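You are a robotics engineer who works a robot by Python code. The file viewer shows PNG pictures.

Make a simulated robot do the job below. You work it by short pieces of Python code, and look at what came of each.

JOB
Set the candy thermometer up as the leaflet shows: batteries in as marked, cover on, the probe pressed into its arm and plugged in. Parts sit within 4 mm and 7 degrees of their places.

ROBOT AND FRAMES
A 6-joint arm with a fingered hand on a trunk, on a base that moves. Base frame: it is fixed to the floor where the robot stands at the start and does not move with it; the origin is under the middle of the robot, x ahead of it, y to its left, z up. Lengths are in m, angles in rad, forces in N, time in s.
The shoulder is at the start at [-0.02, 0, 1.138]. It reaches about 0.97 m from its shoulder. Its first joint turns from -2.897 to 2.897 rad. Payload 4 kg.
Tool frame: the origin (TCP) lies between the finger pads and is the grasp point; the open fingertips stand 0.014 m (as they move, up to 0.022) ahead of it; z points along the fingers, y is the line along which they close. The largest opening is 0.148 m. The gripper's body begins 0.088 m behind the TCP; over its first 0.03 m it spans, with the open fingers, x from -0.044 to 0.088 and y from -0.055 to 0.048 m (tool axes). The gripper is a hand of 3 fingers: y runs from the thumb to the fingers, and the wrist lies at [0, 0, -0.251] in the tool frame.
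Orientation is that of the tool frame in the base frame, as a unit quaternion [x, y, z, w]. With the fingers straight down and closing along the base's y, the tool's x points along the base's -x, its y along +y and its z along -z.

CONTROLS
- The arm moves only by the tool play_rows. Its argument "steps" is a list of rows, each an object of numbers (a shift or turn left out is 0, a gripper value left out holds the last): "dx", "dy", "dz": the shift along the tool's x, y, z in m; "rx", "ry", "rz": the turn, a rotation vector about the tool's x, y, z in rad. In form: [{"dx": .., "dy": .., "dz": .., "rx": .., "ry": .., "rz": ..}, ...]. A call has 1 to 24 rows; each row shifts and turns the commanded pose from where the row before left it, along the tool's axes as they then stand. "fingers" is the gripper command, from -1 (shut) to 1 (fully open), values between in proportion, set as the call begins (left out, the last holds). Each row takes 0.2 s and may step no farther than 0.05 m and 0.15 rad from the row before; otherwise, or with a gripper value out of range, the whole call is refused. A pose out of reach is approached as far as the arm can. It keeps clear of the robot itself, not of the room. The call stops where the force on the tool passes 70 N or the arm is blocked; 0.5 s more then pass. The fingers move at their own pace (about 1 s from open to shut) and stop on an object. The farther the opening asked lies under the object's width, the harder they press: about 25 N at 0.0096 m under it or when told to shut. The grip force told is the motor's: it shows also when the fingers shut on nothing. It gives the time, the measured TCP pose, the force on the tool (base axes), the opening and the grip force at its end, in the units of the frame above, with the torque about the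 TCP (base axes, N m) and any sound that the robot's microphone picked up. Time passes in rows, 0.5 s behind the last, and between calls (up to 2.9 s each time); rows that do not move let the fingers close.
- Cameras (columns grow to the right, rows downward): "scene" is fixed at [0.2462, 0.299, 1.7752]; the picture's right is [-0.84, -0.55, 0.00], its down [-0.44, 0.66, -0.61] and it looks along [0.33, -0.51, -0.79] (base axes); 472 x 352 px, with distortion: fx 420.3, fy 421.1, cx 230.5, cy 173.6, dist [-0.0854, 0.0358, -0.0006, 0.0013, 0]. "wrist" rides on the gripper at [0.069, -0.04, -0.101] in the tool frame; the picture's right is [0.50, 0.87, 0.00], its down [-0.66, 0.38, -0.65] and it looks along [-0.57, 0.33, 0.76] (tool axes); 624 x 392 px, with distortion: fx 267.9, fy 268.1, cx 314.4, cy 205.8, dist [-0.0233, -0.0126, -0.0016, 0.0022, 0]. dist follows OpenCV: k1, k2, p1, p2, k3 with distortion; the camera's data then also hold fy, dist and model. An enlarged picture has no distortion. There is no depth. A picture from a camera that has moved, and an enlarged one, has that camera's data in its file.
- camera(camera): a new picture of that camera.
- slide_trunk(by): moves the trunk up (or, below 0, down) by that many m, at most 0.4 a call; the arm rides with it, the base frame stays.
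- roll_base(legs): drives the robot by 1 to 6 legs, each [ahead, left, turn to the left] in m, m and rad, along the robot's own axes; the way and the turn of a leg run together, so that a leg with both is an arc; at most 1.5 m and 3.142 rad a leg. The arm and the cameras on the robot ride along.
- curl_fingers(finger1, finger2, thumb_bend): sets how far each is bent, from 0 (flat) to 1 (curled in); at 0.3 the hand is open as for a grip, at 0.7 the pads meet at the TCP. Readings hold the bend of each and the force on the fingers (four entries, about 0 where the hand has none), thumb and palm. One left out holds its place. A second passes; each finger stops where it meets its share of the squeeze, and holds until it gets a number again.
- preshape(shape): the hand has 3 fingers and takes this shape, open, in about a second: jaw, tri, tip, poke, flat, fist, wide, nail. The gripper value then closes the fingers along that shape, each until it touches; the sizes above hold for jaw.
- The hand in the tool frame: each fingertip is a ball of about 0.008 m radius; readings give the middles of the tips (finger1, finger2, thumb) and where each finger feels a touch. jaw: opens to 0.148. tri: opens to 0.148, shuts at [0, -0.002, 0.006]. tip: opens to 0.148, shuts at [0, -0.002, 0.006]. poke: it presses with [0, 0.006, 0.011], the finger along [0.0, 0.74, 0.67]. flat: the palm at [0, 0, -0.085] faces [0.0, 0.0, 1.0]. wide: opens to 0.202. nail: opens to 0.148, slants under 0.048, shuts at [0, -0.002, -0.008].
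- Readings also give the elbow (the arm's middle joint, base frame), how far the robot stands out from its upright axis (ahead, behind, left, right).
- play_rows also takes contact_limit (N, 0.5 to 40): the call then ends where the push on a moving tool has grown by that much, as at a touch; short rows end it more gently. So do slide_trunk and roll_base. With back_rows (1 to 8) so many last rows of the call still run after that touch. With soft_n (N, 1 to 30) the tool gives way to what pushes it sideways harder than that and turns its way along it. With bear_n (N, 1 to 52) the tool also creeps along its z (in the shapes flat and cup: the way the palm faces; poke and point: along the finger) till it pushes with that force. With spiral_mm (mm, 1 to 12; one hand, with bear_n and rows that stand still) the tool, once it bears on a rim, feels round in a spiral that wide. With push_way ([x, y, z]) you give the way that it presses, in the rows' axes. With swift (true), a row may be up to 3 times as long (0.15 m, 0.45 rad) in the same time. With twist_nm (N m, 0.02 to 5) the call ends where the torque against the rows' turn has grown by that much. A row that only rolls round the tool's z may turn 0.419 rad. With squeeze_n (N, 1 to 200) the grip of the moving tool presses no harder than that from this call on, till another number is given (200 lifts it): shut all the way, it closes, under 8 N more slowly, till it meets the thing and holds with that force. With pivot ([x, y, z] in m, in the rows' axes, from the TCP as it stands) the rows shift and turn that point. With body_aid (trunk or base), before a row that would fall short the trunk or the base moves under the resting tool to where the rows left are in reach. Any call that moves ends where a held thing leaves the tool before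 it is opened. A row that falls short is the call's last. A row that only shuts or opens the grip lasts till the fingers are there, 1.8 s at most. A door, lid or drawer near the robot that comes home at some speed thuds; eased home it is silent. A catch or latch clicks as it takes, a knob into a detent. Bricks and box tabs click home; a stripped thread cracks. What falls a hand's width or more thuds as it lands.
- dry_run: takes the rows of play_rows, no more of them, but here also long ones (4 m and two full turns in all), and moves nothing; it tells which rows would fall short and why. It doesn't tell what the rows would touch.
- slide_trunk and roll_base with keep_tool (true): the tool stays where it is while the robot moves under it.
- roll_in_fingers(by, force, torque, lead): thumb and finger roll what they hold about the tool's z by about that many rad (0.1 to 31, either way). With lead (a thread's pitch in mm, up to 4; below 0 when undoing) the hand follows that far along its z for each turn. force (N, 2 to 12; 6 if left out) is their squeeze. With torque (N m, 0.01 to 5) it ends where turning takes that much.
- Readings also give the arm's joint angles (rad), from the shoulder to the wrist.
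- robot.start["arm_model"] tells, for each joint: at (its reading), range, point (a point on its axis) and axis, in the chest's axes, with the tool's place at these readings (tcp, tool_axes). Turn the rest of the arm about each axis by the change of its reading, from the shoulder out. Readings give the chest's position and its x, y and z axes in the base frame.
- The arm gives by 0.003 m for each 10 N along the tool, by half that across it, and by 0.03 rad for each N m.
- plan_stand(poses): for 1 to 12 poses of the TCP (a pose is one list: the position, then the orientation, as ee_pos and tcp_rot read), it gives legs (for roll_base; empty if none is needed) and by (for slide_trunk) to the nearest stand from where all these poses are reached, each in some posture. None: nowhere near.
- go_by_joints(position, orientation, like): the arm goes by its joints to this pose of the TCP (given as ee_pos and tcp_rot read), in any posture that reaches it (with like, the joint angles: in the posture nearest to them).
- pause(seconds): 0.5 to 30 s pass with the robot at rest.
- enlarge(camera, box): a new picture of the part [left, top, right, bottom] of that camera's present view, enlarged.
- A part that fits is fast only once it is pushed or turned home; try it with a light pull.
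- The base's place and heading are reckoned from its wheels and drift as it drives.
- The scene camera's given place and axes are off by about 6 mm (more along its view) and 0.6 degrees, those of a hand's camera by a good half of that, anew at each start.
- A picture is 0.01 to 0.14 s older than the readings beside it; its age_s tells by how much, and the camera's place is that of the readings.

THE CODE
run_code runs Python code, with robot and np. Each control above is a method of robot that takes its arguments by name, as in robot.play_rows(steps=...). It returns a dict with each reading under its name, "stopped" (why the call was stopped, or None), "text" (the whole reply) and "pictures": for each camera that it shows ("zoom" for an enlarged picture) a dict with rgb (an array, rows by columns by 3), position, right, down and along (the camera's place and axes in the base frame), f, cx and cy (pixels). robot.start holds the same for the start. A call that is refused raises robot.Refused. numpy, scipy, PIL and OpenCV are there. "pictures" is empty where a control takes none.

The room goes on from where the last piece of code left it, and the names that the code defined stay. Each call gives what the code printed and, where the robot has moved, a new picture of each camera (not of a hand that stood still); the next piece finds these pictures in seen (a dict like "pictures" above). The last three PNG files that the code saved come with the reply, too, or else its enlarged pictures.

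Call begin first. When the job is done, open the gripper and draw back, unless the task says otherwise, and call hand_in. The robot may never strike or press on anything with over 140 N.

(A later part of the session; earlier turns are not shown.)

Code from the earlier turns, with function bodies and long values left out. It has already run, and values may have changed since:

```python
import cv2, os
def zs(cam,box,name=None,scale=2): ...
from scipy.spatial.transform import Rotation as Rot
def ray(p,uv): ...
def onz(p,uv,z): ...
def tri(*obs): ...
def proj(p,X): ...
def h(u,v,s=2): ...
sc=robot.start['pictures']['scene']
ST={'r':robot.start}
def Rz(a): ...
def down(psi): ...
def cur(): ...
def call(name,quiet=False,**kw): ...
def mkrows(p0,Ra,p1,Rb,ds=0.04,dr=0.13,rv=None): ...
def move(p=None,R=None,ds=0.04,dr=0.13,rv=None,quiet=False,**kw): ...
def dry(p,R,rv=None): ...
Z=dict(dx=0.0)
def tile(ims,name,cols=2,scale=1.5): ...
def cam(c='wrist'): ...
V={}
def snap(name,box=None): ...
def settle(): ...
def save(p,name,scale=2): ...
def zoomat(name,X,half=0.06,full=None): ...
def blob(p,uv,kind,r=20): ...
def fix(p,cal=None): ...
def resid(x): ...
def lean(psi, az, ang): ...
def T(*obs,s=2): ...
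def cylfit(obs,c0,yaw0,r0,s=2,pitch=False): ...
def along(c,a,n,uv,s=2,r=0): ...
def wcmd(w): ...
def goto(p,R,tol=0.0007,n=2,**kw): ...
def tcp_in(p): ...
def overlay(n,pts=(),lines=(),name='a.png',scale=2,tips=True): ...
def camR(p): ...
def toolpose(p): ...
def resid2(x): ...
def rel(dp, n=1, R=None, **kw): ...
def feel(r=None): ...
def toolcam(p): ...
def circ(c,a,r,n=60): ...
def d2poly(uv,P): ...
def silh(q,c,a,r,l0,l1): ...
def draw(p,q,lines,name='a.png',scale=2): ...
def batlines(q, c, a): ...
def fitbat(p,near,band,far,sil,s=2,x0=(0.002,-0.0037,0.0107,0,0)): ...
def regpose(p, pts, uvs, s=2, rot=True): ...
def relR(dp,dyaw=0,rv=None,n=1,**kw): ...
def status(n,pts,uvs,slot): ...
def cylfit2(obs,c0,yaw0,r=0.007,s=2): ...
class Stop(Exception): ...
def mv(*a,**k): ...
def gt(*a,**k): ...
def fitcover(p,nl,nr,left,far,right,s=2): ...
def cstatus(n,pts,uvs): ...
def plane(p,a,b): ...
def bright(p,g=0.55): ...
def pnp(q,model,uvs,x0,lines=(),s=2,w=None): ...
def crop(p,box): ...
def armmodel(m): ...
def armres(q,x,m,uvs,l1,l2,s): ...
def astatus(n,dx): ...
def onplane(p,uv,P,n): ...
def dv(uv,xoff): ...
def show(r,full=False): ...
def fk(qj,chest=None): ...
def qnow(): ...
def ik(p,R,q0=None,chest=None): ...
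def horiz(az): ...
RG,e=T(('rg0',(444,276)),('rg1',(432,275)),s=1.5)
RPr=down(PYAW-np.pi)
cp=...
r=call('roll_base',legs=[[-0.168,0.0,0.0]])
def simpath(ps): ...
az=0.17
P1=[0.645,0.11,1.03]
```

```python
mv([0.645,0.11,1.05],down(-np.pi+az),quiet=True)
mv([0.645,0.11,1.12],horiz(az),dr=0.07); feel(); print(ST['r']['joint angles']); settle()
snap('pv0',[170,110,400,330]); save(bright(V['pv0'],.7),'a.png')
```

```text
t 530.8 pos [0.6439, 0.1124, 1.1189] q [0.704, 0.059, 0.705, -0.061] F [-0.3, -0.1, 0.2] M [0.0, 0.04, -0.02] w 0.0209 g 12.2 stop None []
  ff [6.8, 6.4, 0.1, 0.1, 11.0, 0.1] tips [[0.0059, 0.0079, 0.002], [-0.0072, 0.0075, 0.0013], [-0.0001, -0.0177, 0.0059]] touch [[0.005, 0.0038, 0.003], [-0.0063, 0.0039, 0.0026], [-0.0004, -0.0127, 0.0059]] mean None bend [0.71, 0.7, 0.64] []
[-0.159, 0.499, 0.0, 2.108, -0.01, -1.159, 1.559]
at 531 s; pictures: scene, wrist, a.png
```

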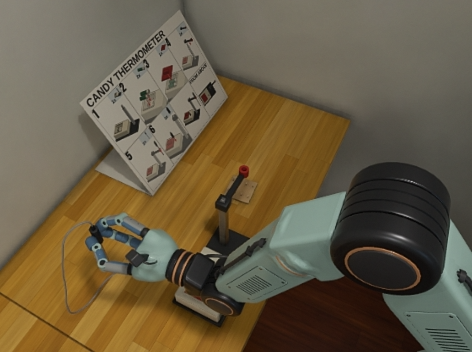

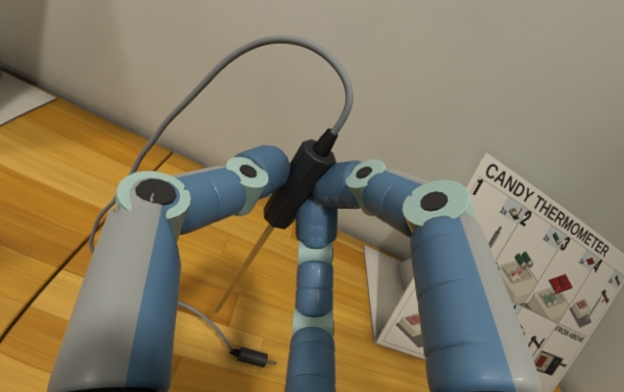

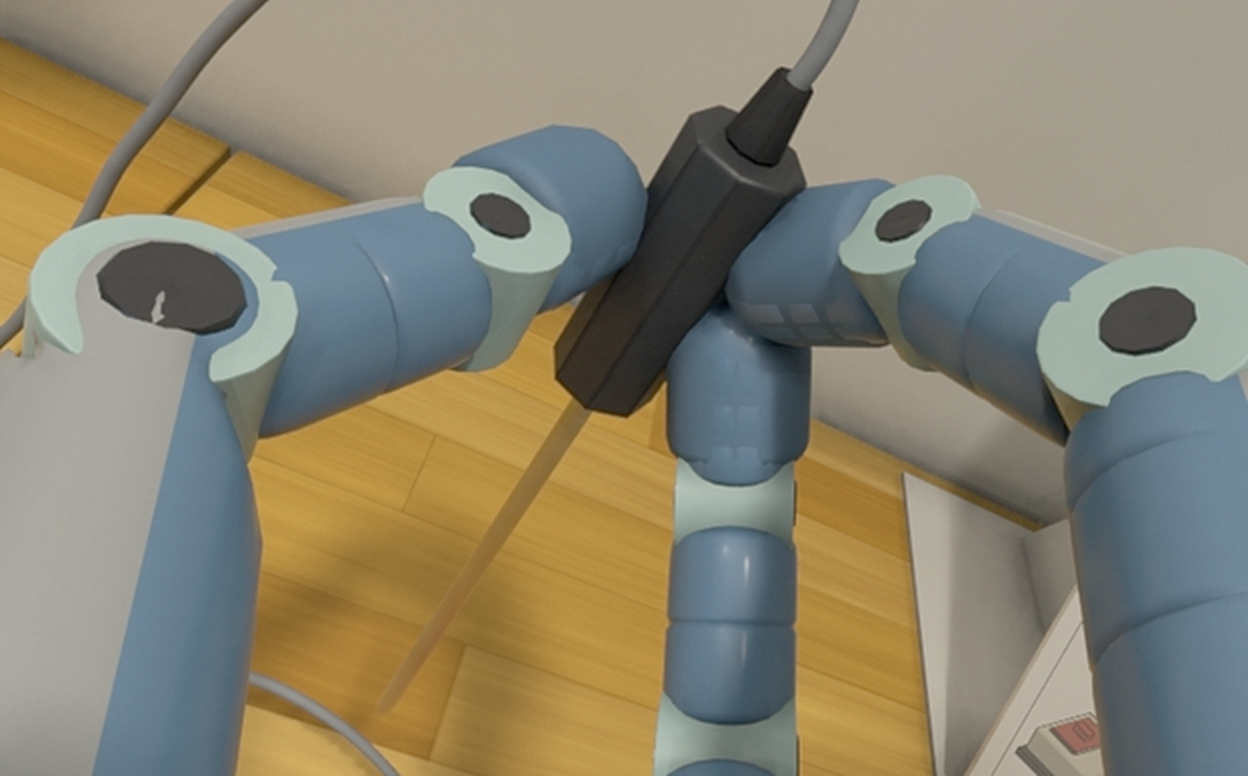

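```python
q=toolcam(V['pv0'])
def probe_in_tool(q,rear_uv,tip_uv,s=2,L=0.170,y=-0.0047):
    rr=onplane(q,h(*rear_uv,s),np.array([0,y,0]),np.array([0,1.,0]))
    o,d=ray(q,h(*tip_uv,s)); w=o-rr; B=w@d; t=-B+np.sqrt(B*B-(w@w-L*L)); return rr,o+d*t
for y in(-0.004,-0.0047,-0.0055): print(probe_in_tool(q,(746,150),(384,711),y=y))
mv([0.61,-0.03,1.17],horiz(0.2),ds=0.012); feel()
zs('scene',[60,130,290,330],'a.png');
```

```text
(array([ 0.0146, -0.004 ,  0.0091]), array([-0.1553, -0.0014,  0.0116]))
(array([ 0.0158, -0.0047,  0.0067]), array([-0.1541, -0.0016,  0.011 ]))
(array([ 0.0171, -0.0055,  0.004 ]), array([-0.1528, -0.0018,  0.0104]))
t 534.4 pos [0.6091, -0.0307, 1.172] q [0.705, 0.07, 0.702, -0.069] F [0.6, -0.1, -0.7] M [0.0, 0.01, 0.01] w 0.0208 g 12.2 stop None []
  ff [7.0, 6.7, 0.0, 0.1, 10.9, 0.1] tips [[0.0059, 0.0079, 0.002], [-0.0072, 0.0075, 0.0013], [-0.0001, -0.0177, 0.0059]] touch [[0.0045, 0.004, 0.0024], [-0.0059, 0.0044, 0.0031], [0.0002, -0.0126, 0.0061]] mean None bend [0.71, 0.71, 0.64] []
at 535 s; pictures: scene, wrist, a.png
```

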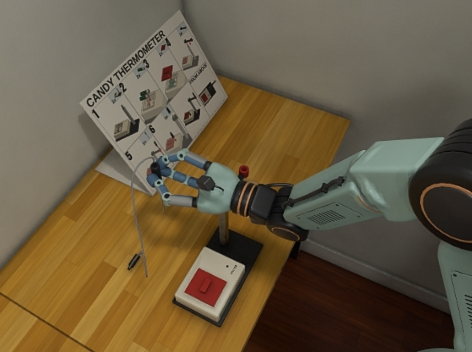

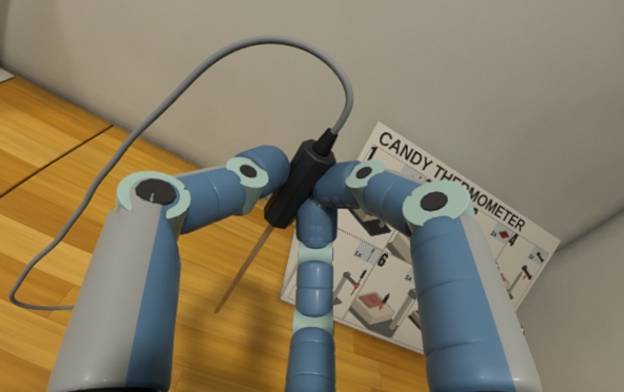

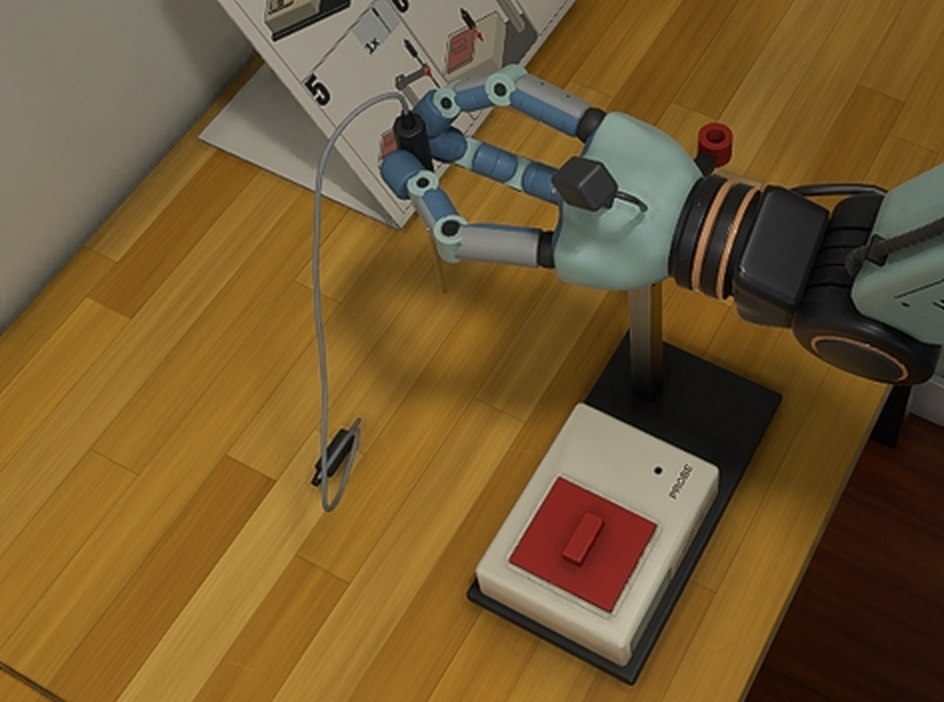

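```python
TIP=np.array([-0.1541,-0.0016,0.011]); RH=horiz(0.2)
mv([0.59,-0.11,1.21],RH,ds=0.01); feel(); a=zs('scene',[100,90,310,300])
mv([0.56,-0.175,1.238],RH,ds=0.008); feel(); b=zs('scene',[100,90,310,300])
pt=RG+[0,0,0.016]-RH.apply(TIP); print(pt)
gt(pt,RH,ds=0.008); feel(); settle(); c_=zs('scene',[100,90,310,300])
tile([a,b,c_],'a.png',scale=1.5)
snap('pv1',[170,250,280,340]); save(bright(V['pv1'],.8),'b.png')
```

```text
t 540.0 pos [0.5912, -0.1103, 1.2089] q [0.703, 0.07, 0.705, -0.071] F [-0.4, 0.5, -0.3] M [-0.01, 0.03, 0.02] w 0.0208 g 11.7 stop None []
  ff [7.2, 6.9, 0.0, 0.0, 10.9, 0.0] tips [[0.0059, 0.0079, 0.002], [-0.0072, 0.0075, 0.0013], [-0.0001, -0.0177, 0.0059]] touch [[0.0056, 0.0034, 0.0031], [-0.0061, 0.0039, 0.0028], [-0.0002, -0.0129, 0.0062]] mean None bend [0.71, 0.71, 0.64] []
t 542.6 pos [0.561, -0.1752, 1.2374] q [0.703, 0.07, 0.704, -0.072] F [-0.4, 1.0, 0.7] M [-0.02, 0.0, 0.01] w 0.0208 g 11.8 stop None []
  ff [7.4, 6.9, 0.0, 0.1, 11.0, 0.0] tips [[0.0059, 0.0079, 0.002], [-0.0072, 0.0075, 0.0013], [-0.0001, -0.0177, 0.0059]] touch [[0.0054, 0.0046, 0.0032], [-0.0052, 0.0042, 0.0033], [-0.0001, -0.0134, 0.0061]] mean None bend [0.71, 0.71, 0.64] []
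[ 0.5142 -0.1981  1.2361]
t 544.6 pos [0.5139, -0.198, 1.2362] q [0.703, 0.07, 0.704, -0.071] F [-0.1, -1.0, -0.4] M [0.0, 0.04, 0.01] w 0.0208 g 11.9 stop None []
  ff [7.4, 6.9, 0.0, 0.0, 11.0, 0.1] tips [[0.0059, 0.0079, 0.002], [-0.0072, 0.0075, 0.0013], [-0.0001, -0.0177, 0.0059]] touch [[0.0047, 0.0042, 0.004], [-0.0049, 0.0041, 0.0026], [0.0007, -0.013, 0.0056]] mean None bend [0.71, 0.71, 0.64] []
at 545 s; pictures: scene, wrist, a.png, b.png
```

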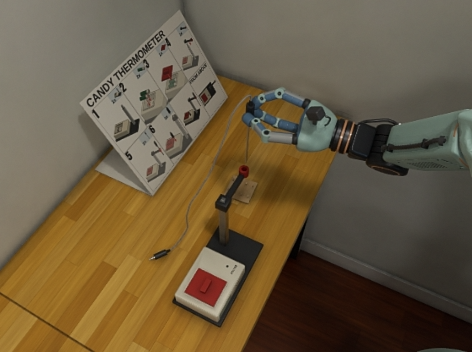

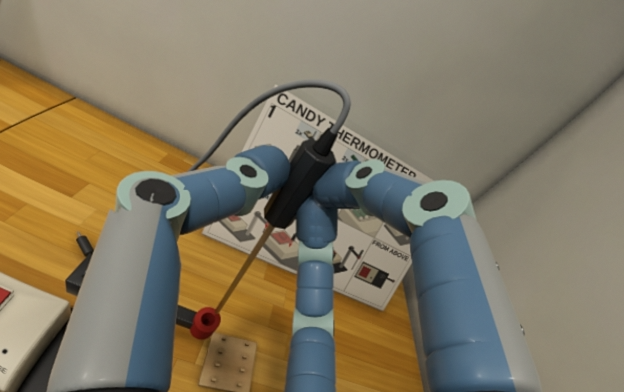

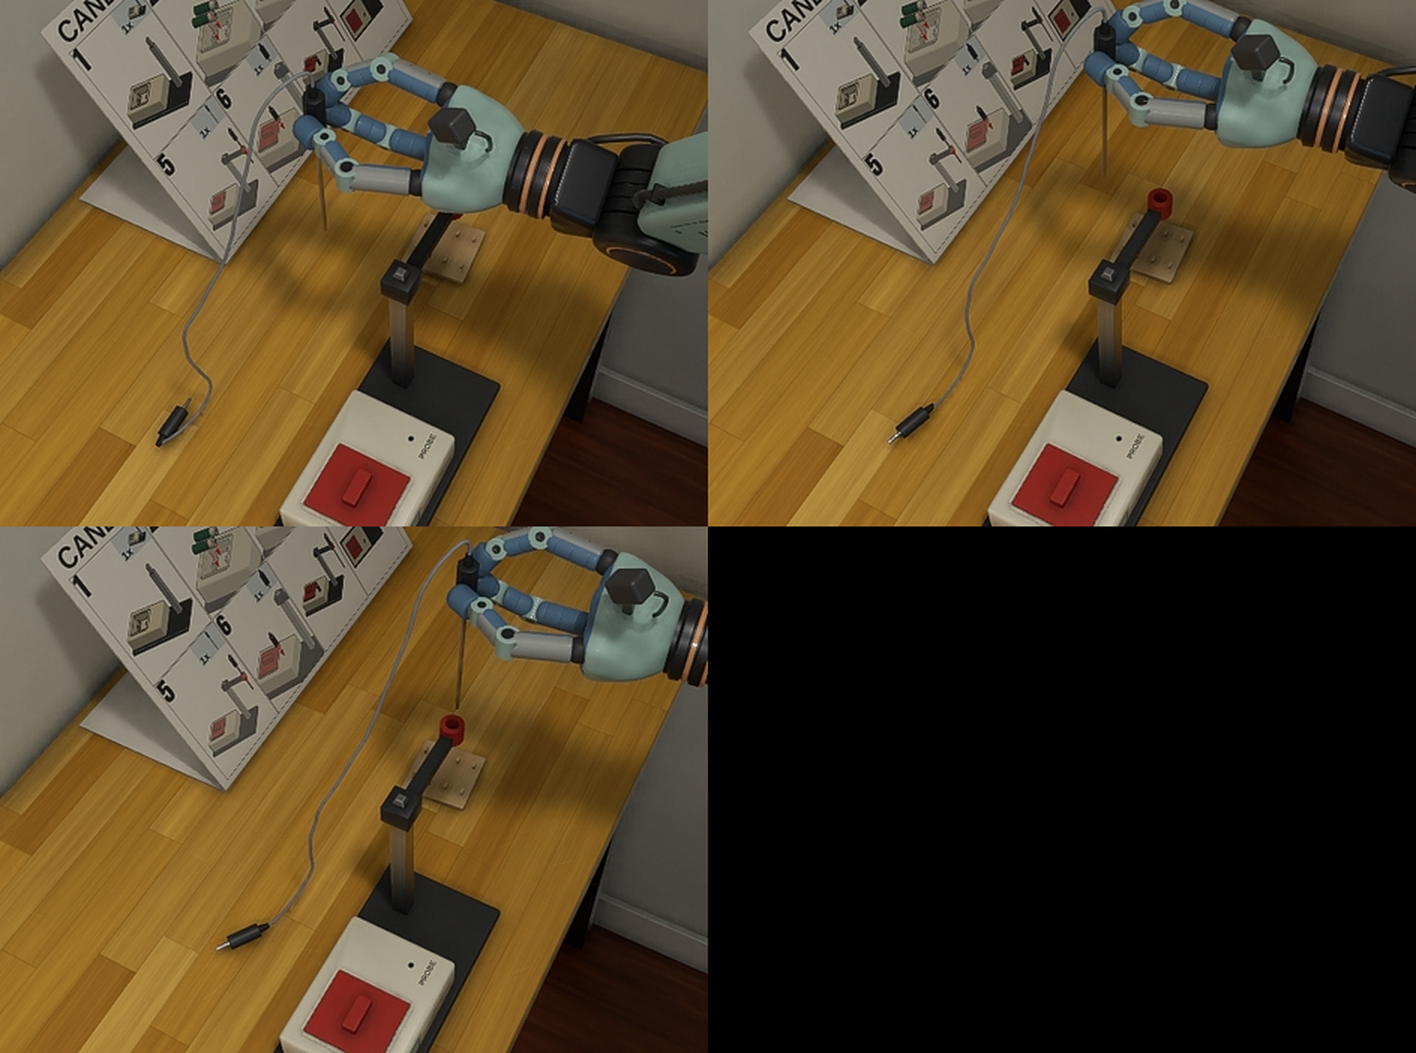

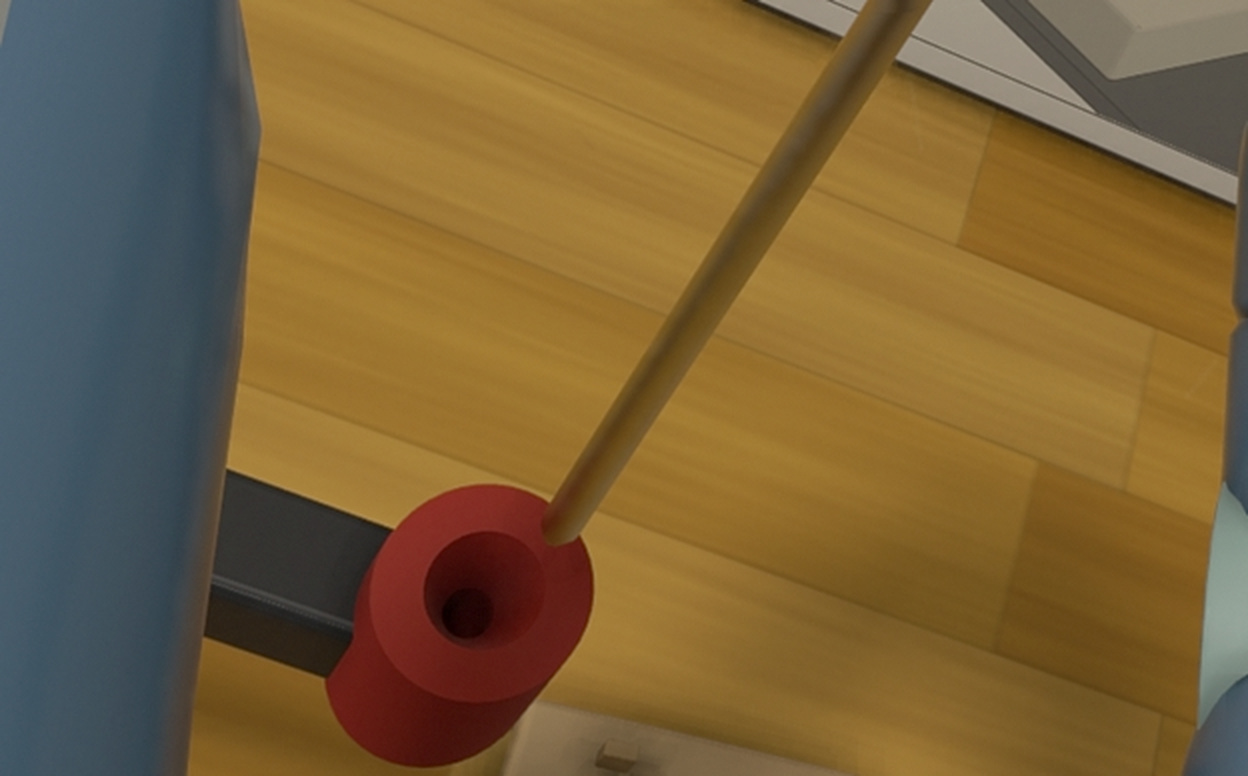

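```python
S5=zs('scene',[212,125,282,185],'a.png')
```

```text
at 545 s; pictures: a.png
```

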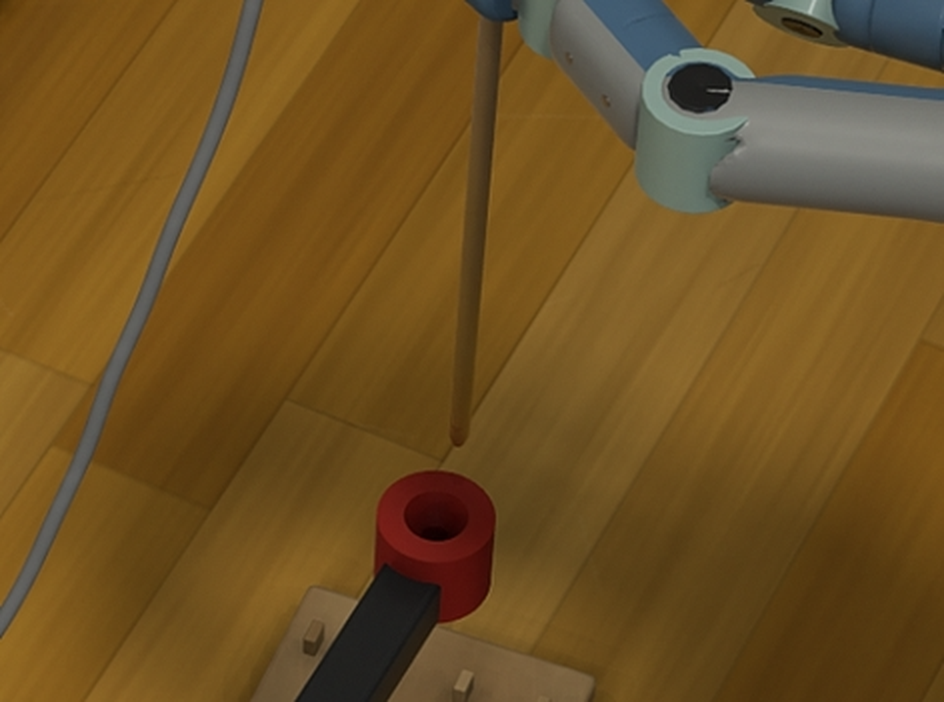

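```python
def pin(p,uv,X):
    # shift the camera so that its ray through uv passes X
    o,d=ray(p,uv); q=dict(p); w=X-o; q['position']=o+(w-d*(w@d)); return q,w-d*(w@d)
def relinfo(pw,ps,ring_w,ring_s,tip_w,tip_s,up_w,up_s,X):
    qw,sw=pin(fix(pw),h(*ring_w),X); qs,ss=pin(ps,h(*ring_s),X)
    t,e=tri((qw,h(*tip_w)),(qs,h(*tip_s)))
    a=np.cross(plane(qw,h(*tip_w),h(*up_w)),plane(qs,h(*tip_s),h(*up_s))); a/=np.linalg.norm(a)*np.sign(a[2])
    print('shifts',sw*1000,ss*1000,'\ntip rel mm',(t-X)*1000,e*1000,'axis',a); return t-X,a,sw
e,a,sw=relinfo(V['pv1'],S5,(484,590),(436,517),(555,535),(458,442),(900,0),(490,25),RG)
print('model axis',cur()[1].apply((np.array([0.0158,-0.0047,0.0067])-TIP)/0.17))
```

```text
shifts [ 0.3336 -1.7885  0.2241] [-4.8793 -9.3943  4.4328] 
tip rel mm [-2.5375 -2.6205 20.8189] [0.1344 0.1344] axis [-0.028   0.011   0.9995]
model axis [-0.0309  0.0098  0.9994]
at 545 s; pictures: none, as the robot has not moved
```

```python
tgt=np.array([0.002,-0.022,1]);tgt/=np.linalg.norm(tgt); rv=np.cross(a,tgt)
p0,Ra=cur(); off=Ra.apply(TIP)
dp=-e*[1,1,0]+off-Rot.from_rotvec(rv).apply(off)
relR(dp+[0,0,-0.005],rv=rv,n=4)
rel([0,0,-0.011],5,contact_limit=2); settle()
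snap('pv2',[170,250,280,340]); save(bright(V['pv2'],.8),'b.png'); S6=zs('scene',[212,125,282,185],'a.png')
```

```text
t 546.2 pos [0.5224, -0.2004, 1.2339] q [0.712, 0.058, 0.695, -0.082] F [0.1, -0.3, -0.6] M [-0.03, -0.01, 0.0] w 0.0208 g 11.7 stop None []
t 547.6 pos [0.5204, -0.2026, 1.2202] q [0.713, 0.056, 0.694, -0.083] F [0.1, -0.2, -0.7] M [0.01, -0.04, 0.01] w 0.0208 g 12.1 stop None []
at 548 s; pictures: scene, wrist, b.png, a.png
```

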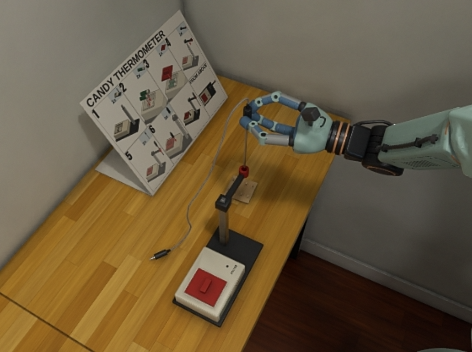

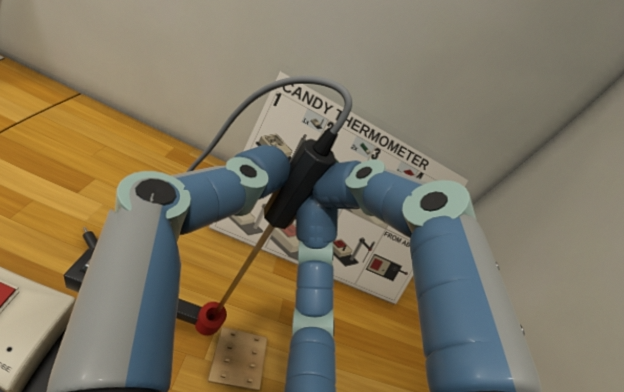

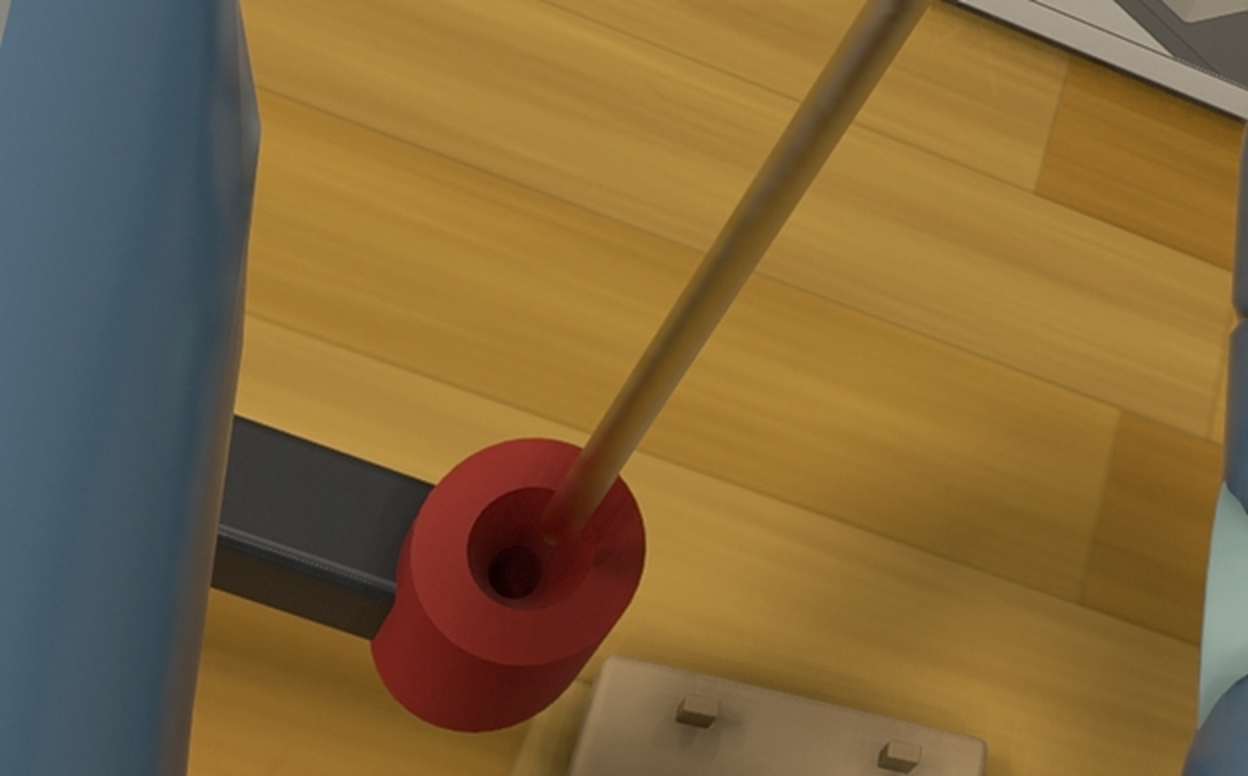

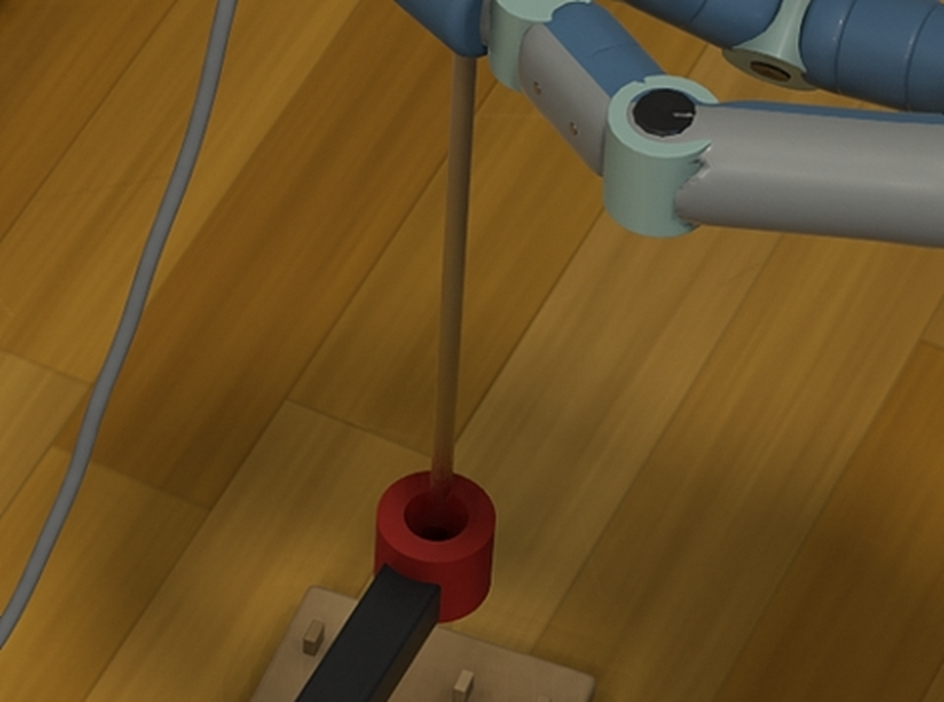

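```python
e,a,sw=relinfo(V['pv2'],S6,(530,549),(436,517),(555,535),(440,497),(897,0),(465,60),RG)
rel(-e*[1,1,0]+[0,0,-0.002],2)
r=rel(-tgt*0.03,20,contact_limit=2.5); feel()
snap('pv3',[170,220,300,340]); save(bright(V['pv3'],.8),'b.png'); S7=zs('scene',[205,135,285,215],'a.png')
```

```text
shifts [-0.0079 -2.8468  0.0326] [-4.8793 -9.3943  4.4328] 
tip rel mm [ 0.1196 -1.3838  4.3765] [0.0173 0.0173] axis [-0.0011 -0.0174  0.9998]
t 548.7 pos [0.5206, -0.1997, 1.2187] q [0.713, 0.056, 0.694, -0.084] F [0.3, -0.6, -0.6] M [-0.01, 0.01, 0.01] w 0.0208 g 12.3 stop None []
t 553.2 pos [0.52, -0.1984, 1.1879] q [0.712, 0.058, 0.695, -0.083] F [-0.1, -0.4, -0.8] M [0.03, -0.02, -0.01] w 0.0208 g 12.6 stop None []
  ff [7.5, 7.0, 0.0, 0.1, 10.9, 0.0] tips [[0.0059, 0.0079, 0.002], [-0.0072, 0.0075, 0.0013], [-0.0001, -0.0177, 0.0059]] touch [[0.0048, 0.0037, 0.0042], [-0.0053, 0.0038, 0.0036], [-0.0002, -0.0127, 0.0062]] mean None bend [0.71, 0.71, 0.64] []
at 553 s; pictures: scene, wrist, b.png, a.png
```

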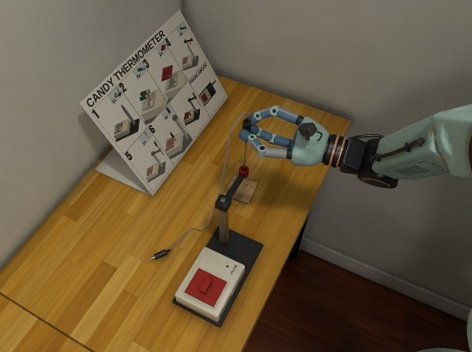

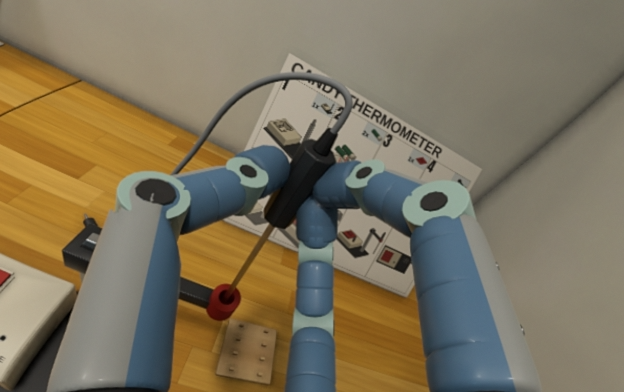

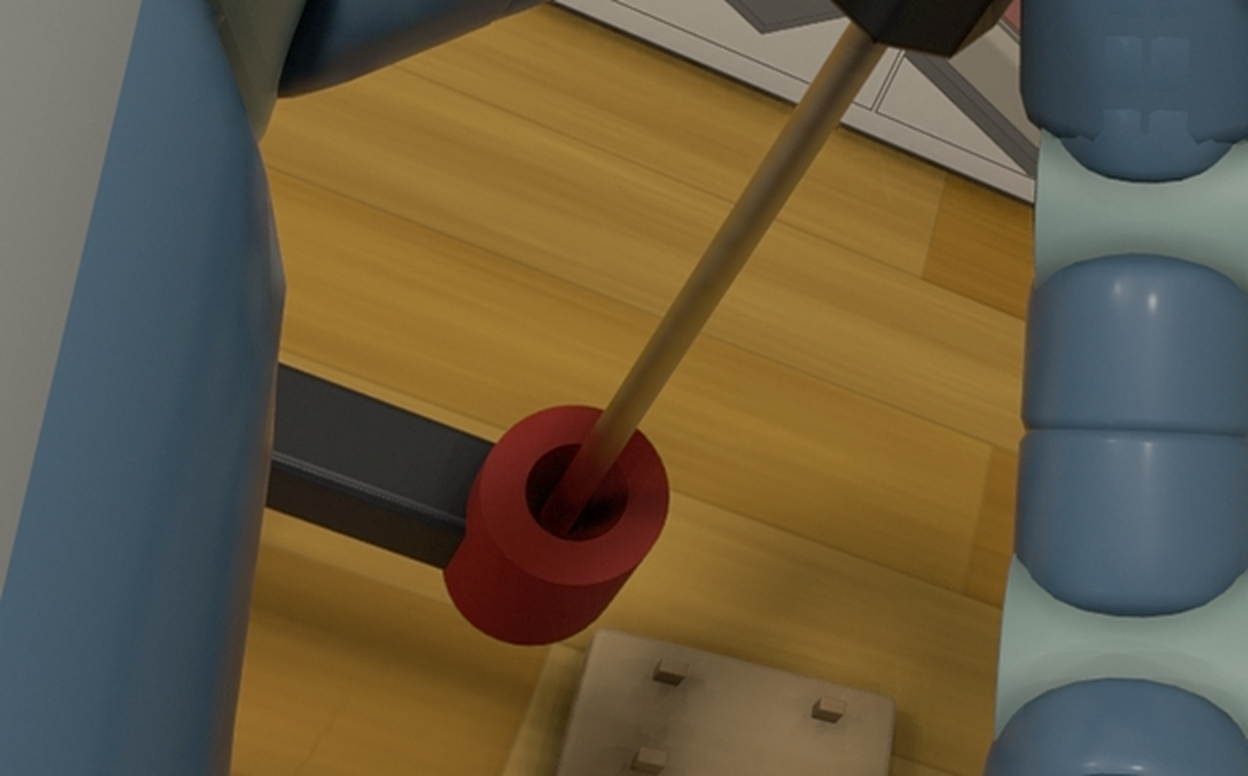

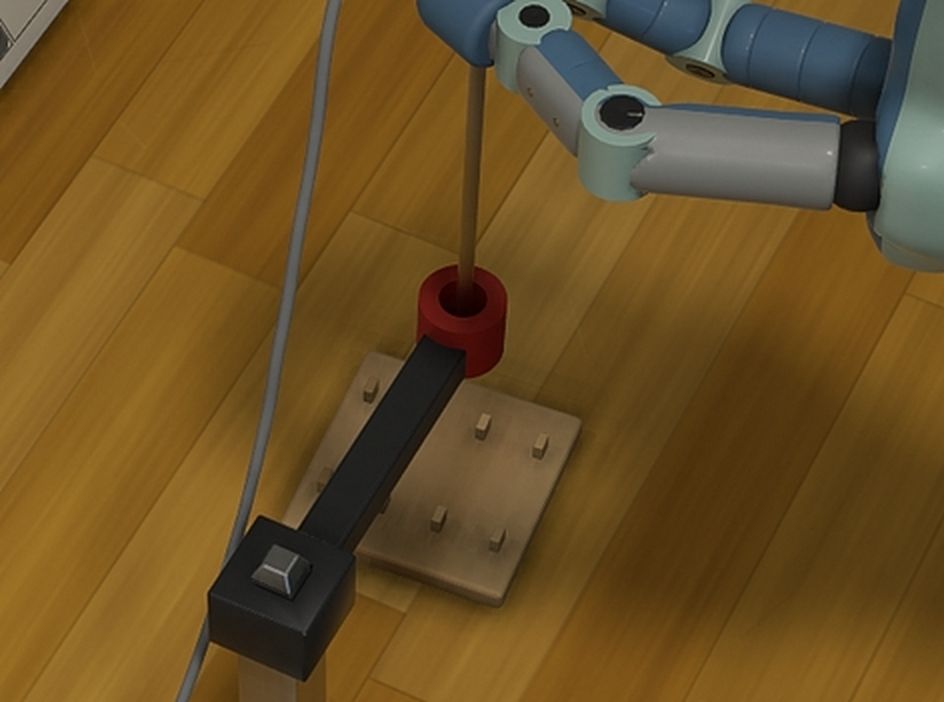

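```python
for i in range(2):
    r=rel(-tgt*0.041,20,contact_limit=2.5)
    if r['stopped']: break
feel()
snap('pv4',[190,130,400,300]); save(bright(V['pv4'],.7),'b.png'); S8=zs('scene',[195,130,295,220],'a.png')
```

```text
t 557.6 pos [0.5195, -0.197, 1.1481] q [0.712, 0.058, 0.695, -0.084] F [0.6, 0.6, -0.6] M [-0.05, -0.01, 0.03] w 0.0206 g 12.3 stop None []
t 562.1 pos [0.5179, -0.1968, 1.1072] q [0.712, 0.057, 0.695, -0.083] F [1.0, -0.2, 0.1] M [0.0, 0.0, -0.02] w 0.0206 g 12.4 stop None []
  ff [8.0, 7.4, 0.0, 0.0, 11.0, 0.1] tips [[0.0059, 0.0079, 0.002], [-0.0074, 0.0091, 0.001], [-0.0001, -0.0177, 0.0059]] touch [[0.0049, 0.0037, 0.004], [-0.0048, 0.0052, 0.0038], [-0.0001, -0.0123, 0.006]] mean None bend [0.71, 0.71, 0.64] []
at 563 s; pictures: scene, wrist, b.png, a.png
```

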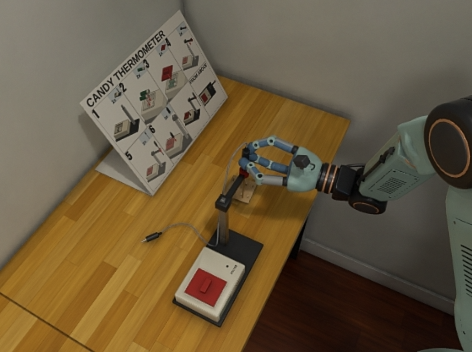

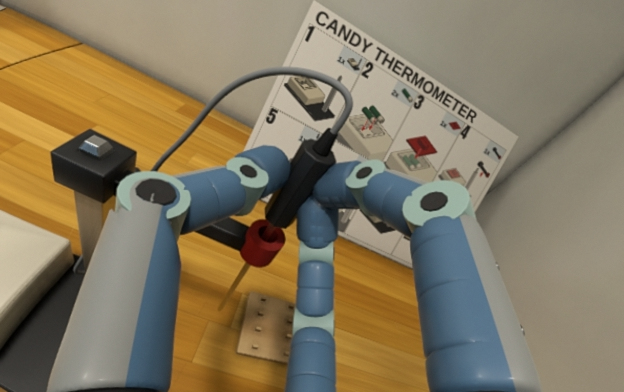

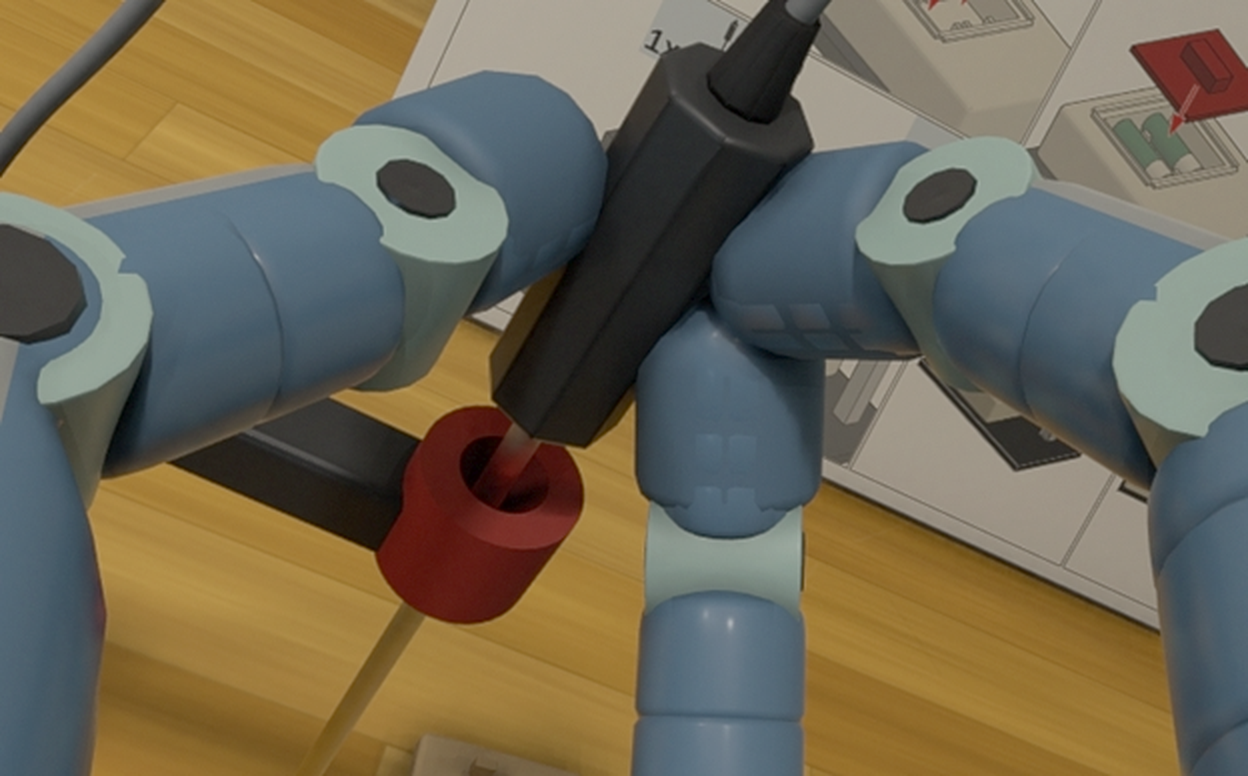

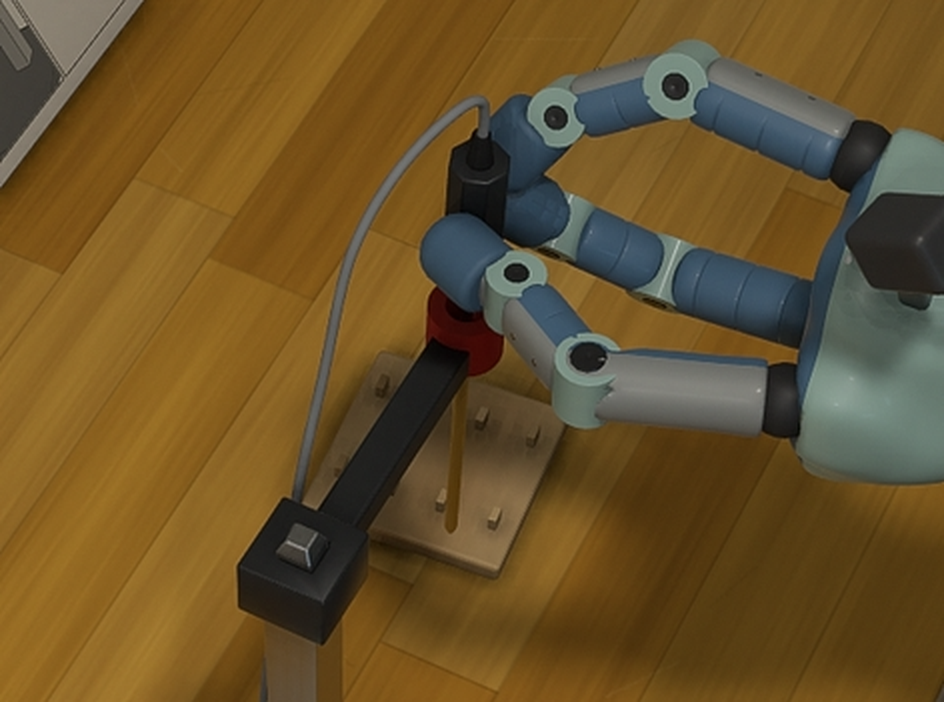

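```python
def devshift(ref):
    p=zs('scene',[170,265,250,330]); g=cv2.cvtColor(p['rgb'],cv2.COLOR_RGB2GRAY).astype(np.float32)
    if ref is None: return g
    g0=ref[90:230,120:330]; m=cv2.matchTemplate(g,g0,cv2.TM_CCOEFF_NORMED); _,mx,_,loc=cv2.minMaxLoc(m); return loc[0]-120,loc[1]-90,round(mx,2)
dref=devshift(None)
r=rel(-tgt*0.02,20,contact_limit=2.5); print(devshift(dref))
snap('pv5',[190,130,400,300])
for i in range(6):
    if 'heard' in r['text']: break
    r=rel(-tgt*0.0015,3,contact_limit=12); sft=devshift(dref); print(sft)
    if r['stopped'] or r['ft_force'][2]>9 or abs(sft[0])+abs(sft[1])>3: break
feel()
snap('pv6',[190,130,400,300]); save(bright(V['pv5'],.7),'a.png'); save(bright(V['pv6'],.7),'b.png')
```

```text
t 570.7 pos [0.517, -0.1958, 1.0899] q [0.712, 0.057, 0.695, -0.084] F [0.8, -2.3, 0.9] M [-0.05, -0.04, -0.02] w 0.0204 g 11.9 stop stopped in row 20: the force on the tool changed by as much as was asked; the commanded pose now lies on the row's line, as far along as the tool got ['heard: snap']
(0, 0, 1.0)
  ff [8.7, 8.3, 0.0, 0.0, 10.2, 0.0] tips [[0.0059, 0.0079, 0.002], [-0.0062, 0.0093, 0.0022], [-0.0001, -0.0177, 0.0059]] touch [[0.0053, 0.0055, 0.004], [-0.0052, 0.0041, 0.0041], [0.0001, -0.0135, 0.0055]] mean None bend [0.71, 0.71, 0.64] ['heard: snap']
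at 571 s; pictures: scene, wrist, a.png, b.png
```

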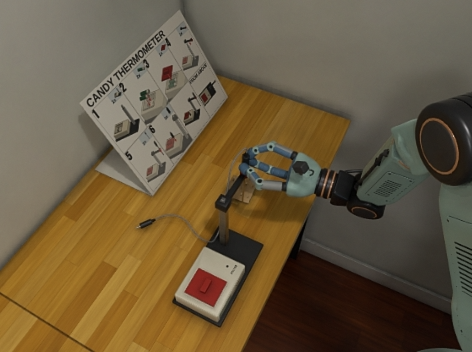

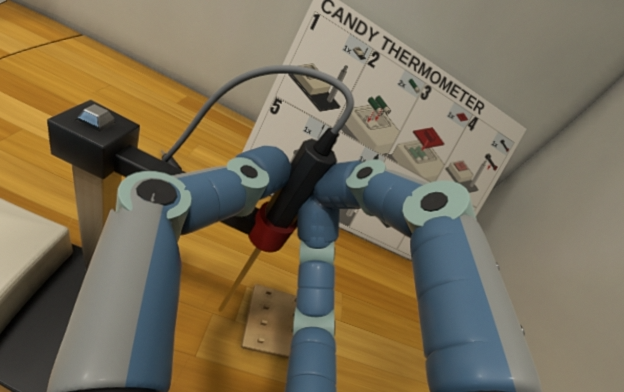

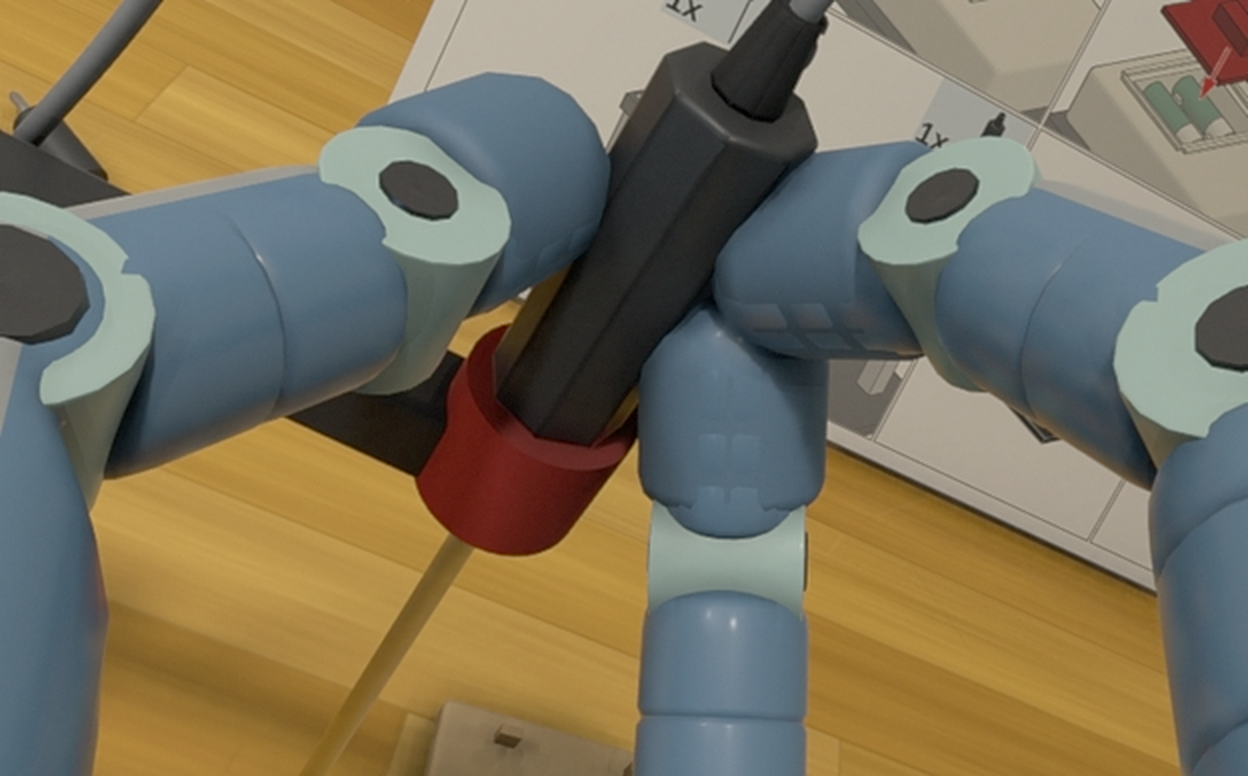

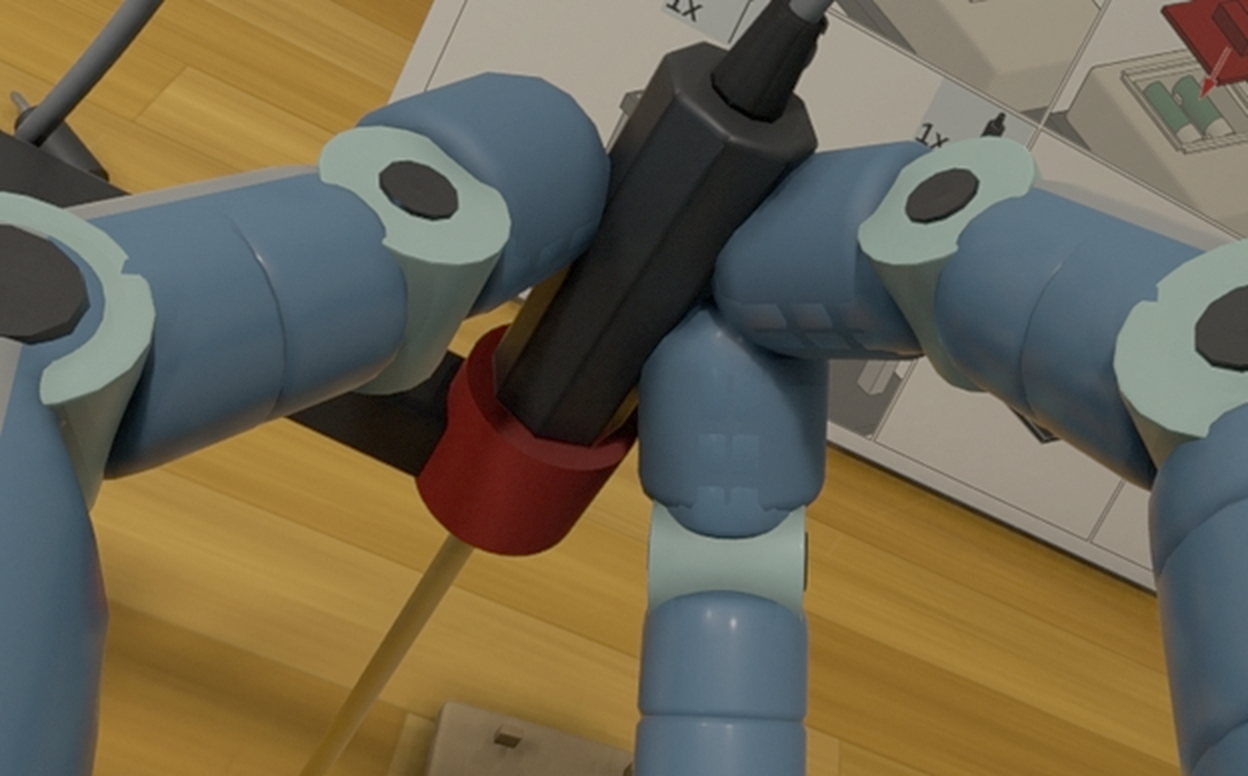

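```python
call('play_rows',steps=[Z]*5,fingers=wcmd(0.026),squeeze_n=200); feel()
rel([0,0,0.008],3,contact_limit=3); feel()
call('play_rows',steps=[Z]*3,fingers=wcmd(0.036)); feel()
r=call('play_rows',steps=[dict(dz=-0.005)]*12,contact_limit=3); feel(); settle()
snap('pv7'); save(bright(V['pv7'],.8),'a.png'); zs('scene',[120,130,300,290],'b.png');
```

```text
t 573.8 pos [0.5168, -0.1958, 1.0898] q [0.712, 0.057, 0.694, -0.084] F [0.3, -0.6, -1.2] M [-0.01, -0.03, -0.02] w 0.0267 g 0.0 stop None []
  ff [0.4, 0.9, 0.0, 0.0, 0.0, 0.0] tips [[0.0182, 0.011, 0.0056], [-0.0198, 0.0102, 0.0056], [-0.0002, -0.0209, 0.0058]] touch [[0.0173, 0.0044, 0.008], [-0.0191, 0.0036, 0.009], None] mean [0.2, -0.97, 0.36] bend [0.63, 0.63, 0.63] []
t 574.9 pos [0.5177, -0.1952, 1.1006] q [0.712, 0.057, 0.694, -0.083] F [-0.4, -0.7, -0.1] M [0.01, -0.03, 0.02] w 0.0266 g 0.0 stop None []
  ff [0.0, 1.0, 0.0, 0.0, 0.0, 0.0] tips [[0.0175, 0.0106, 0.0058], [-0.0184, 0.0104, 0.0061], [-0.0002, -0.0209, 0.0058]] touch [None, [-0.0189, 0.0054, 0.0135], None] mean None bend [0.63, 0.63, 0.63] []
t 575.9 pos [0.5176, -0.195, 1.1006] q [0.713, 0.057, 0.694, -0.084] F [-0.5, 0.3, -0.9] M [-0.01, 0.0, 0.03] w 0.0372 g 0.1 stop None []
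  ff [0.0, 0.1, 0.1, 0.0, 0.1, 0.0] tips [[0.0229, 0.0135, 0.0064], [-0.023, 0.0131, 0.006], [-0.0005, -0.026, 0.0063]] touch None mean [0.06, -0.25, -0.31] bend [0.6, 0.6, 0.6] []
t 578.7 pos [0.4585, -0.2082, 1.1013] q [0.712, 0.058, 0.695, -0.083] F [0.1, 0.1, 0.3] M [0.01, -0.01, -0.02] w 0.0372 g 0.0 stop None []
  ff [0.0, 0.0, 0.0, 0.0, 0.1, 0.0] tips [[0.0229, 0.0135, 0.0064], [-0.023, 0.0131, 0.006], [-0.0005, -0.026, 0.0063]] touch None mean None bend [0.6, 0.6, 0.6] []
at 579 s; pictures: scene, wrist, a.png, b.png
```

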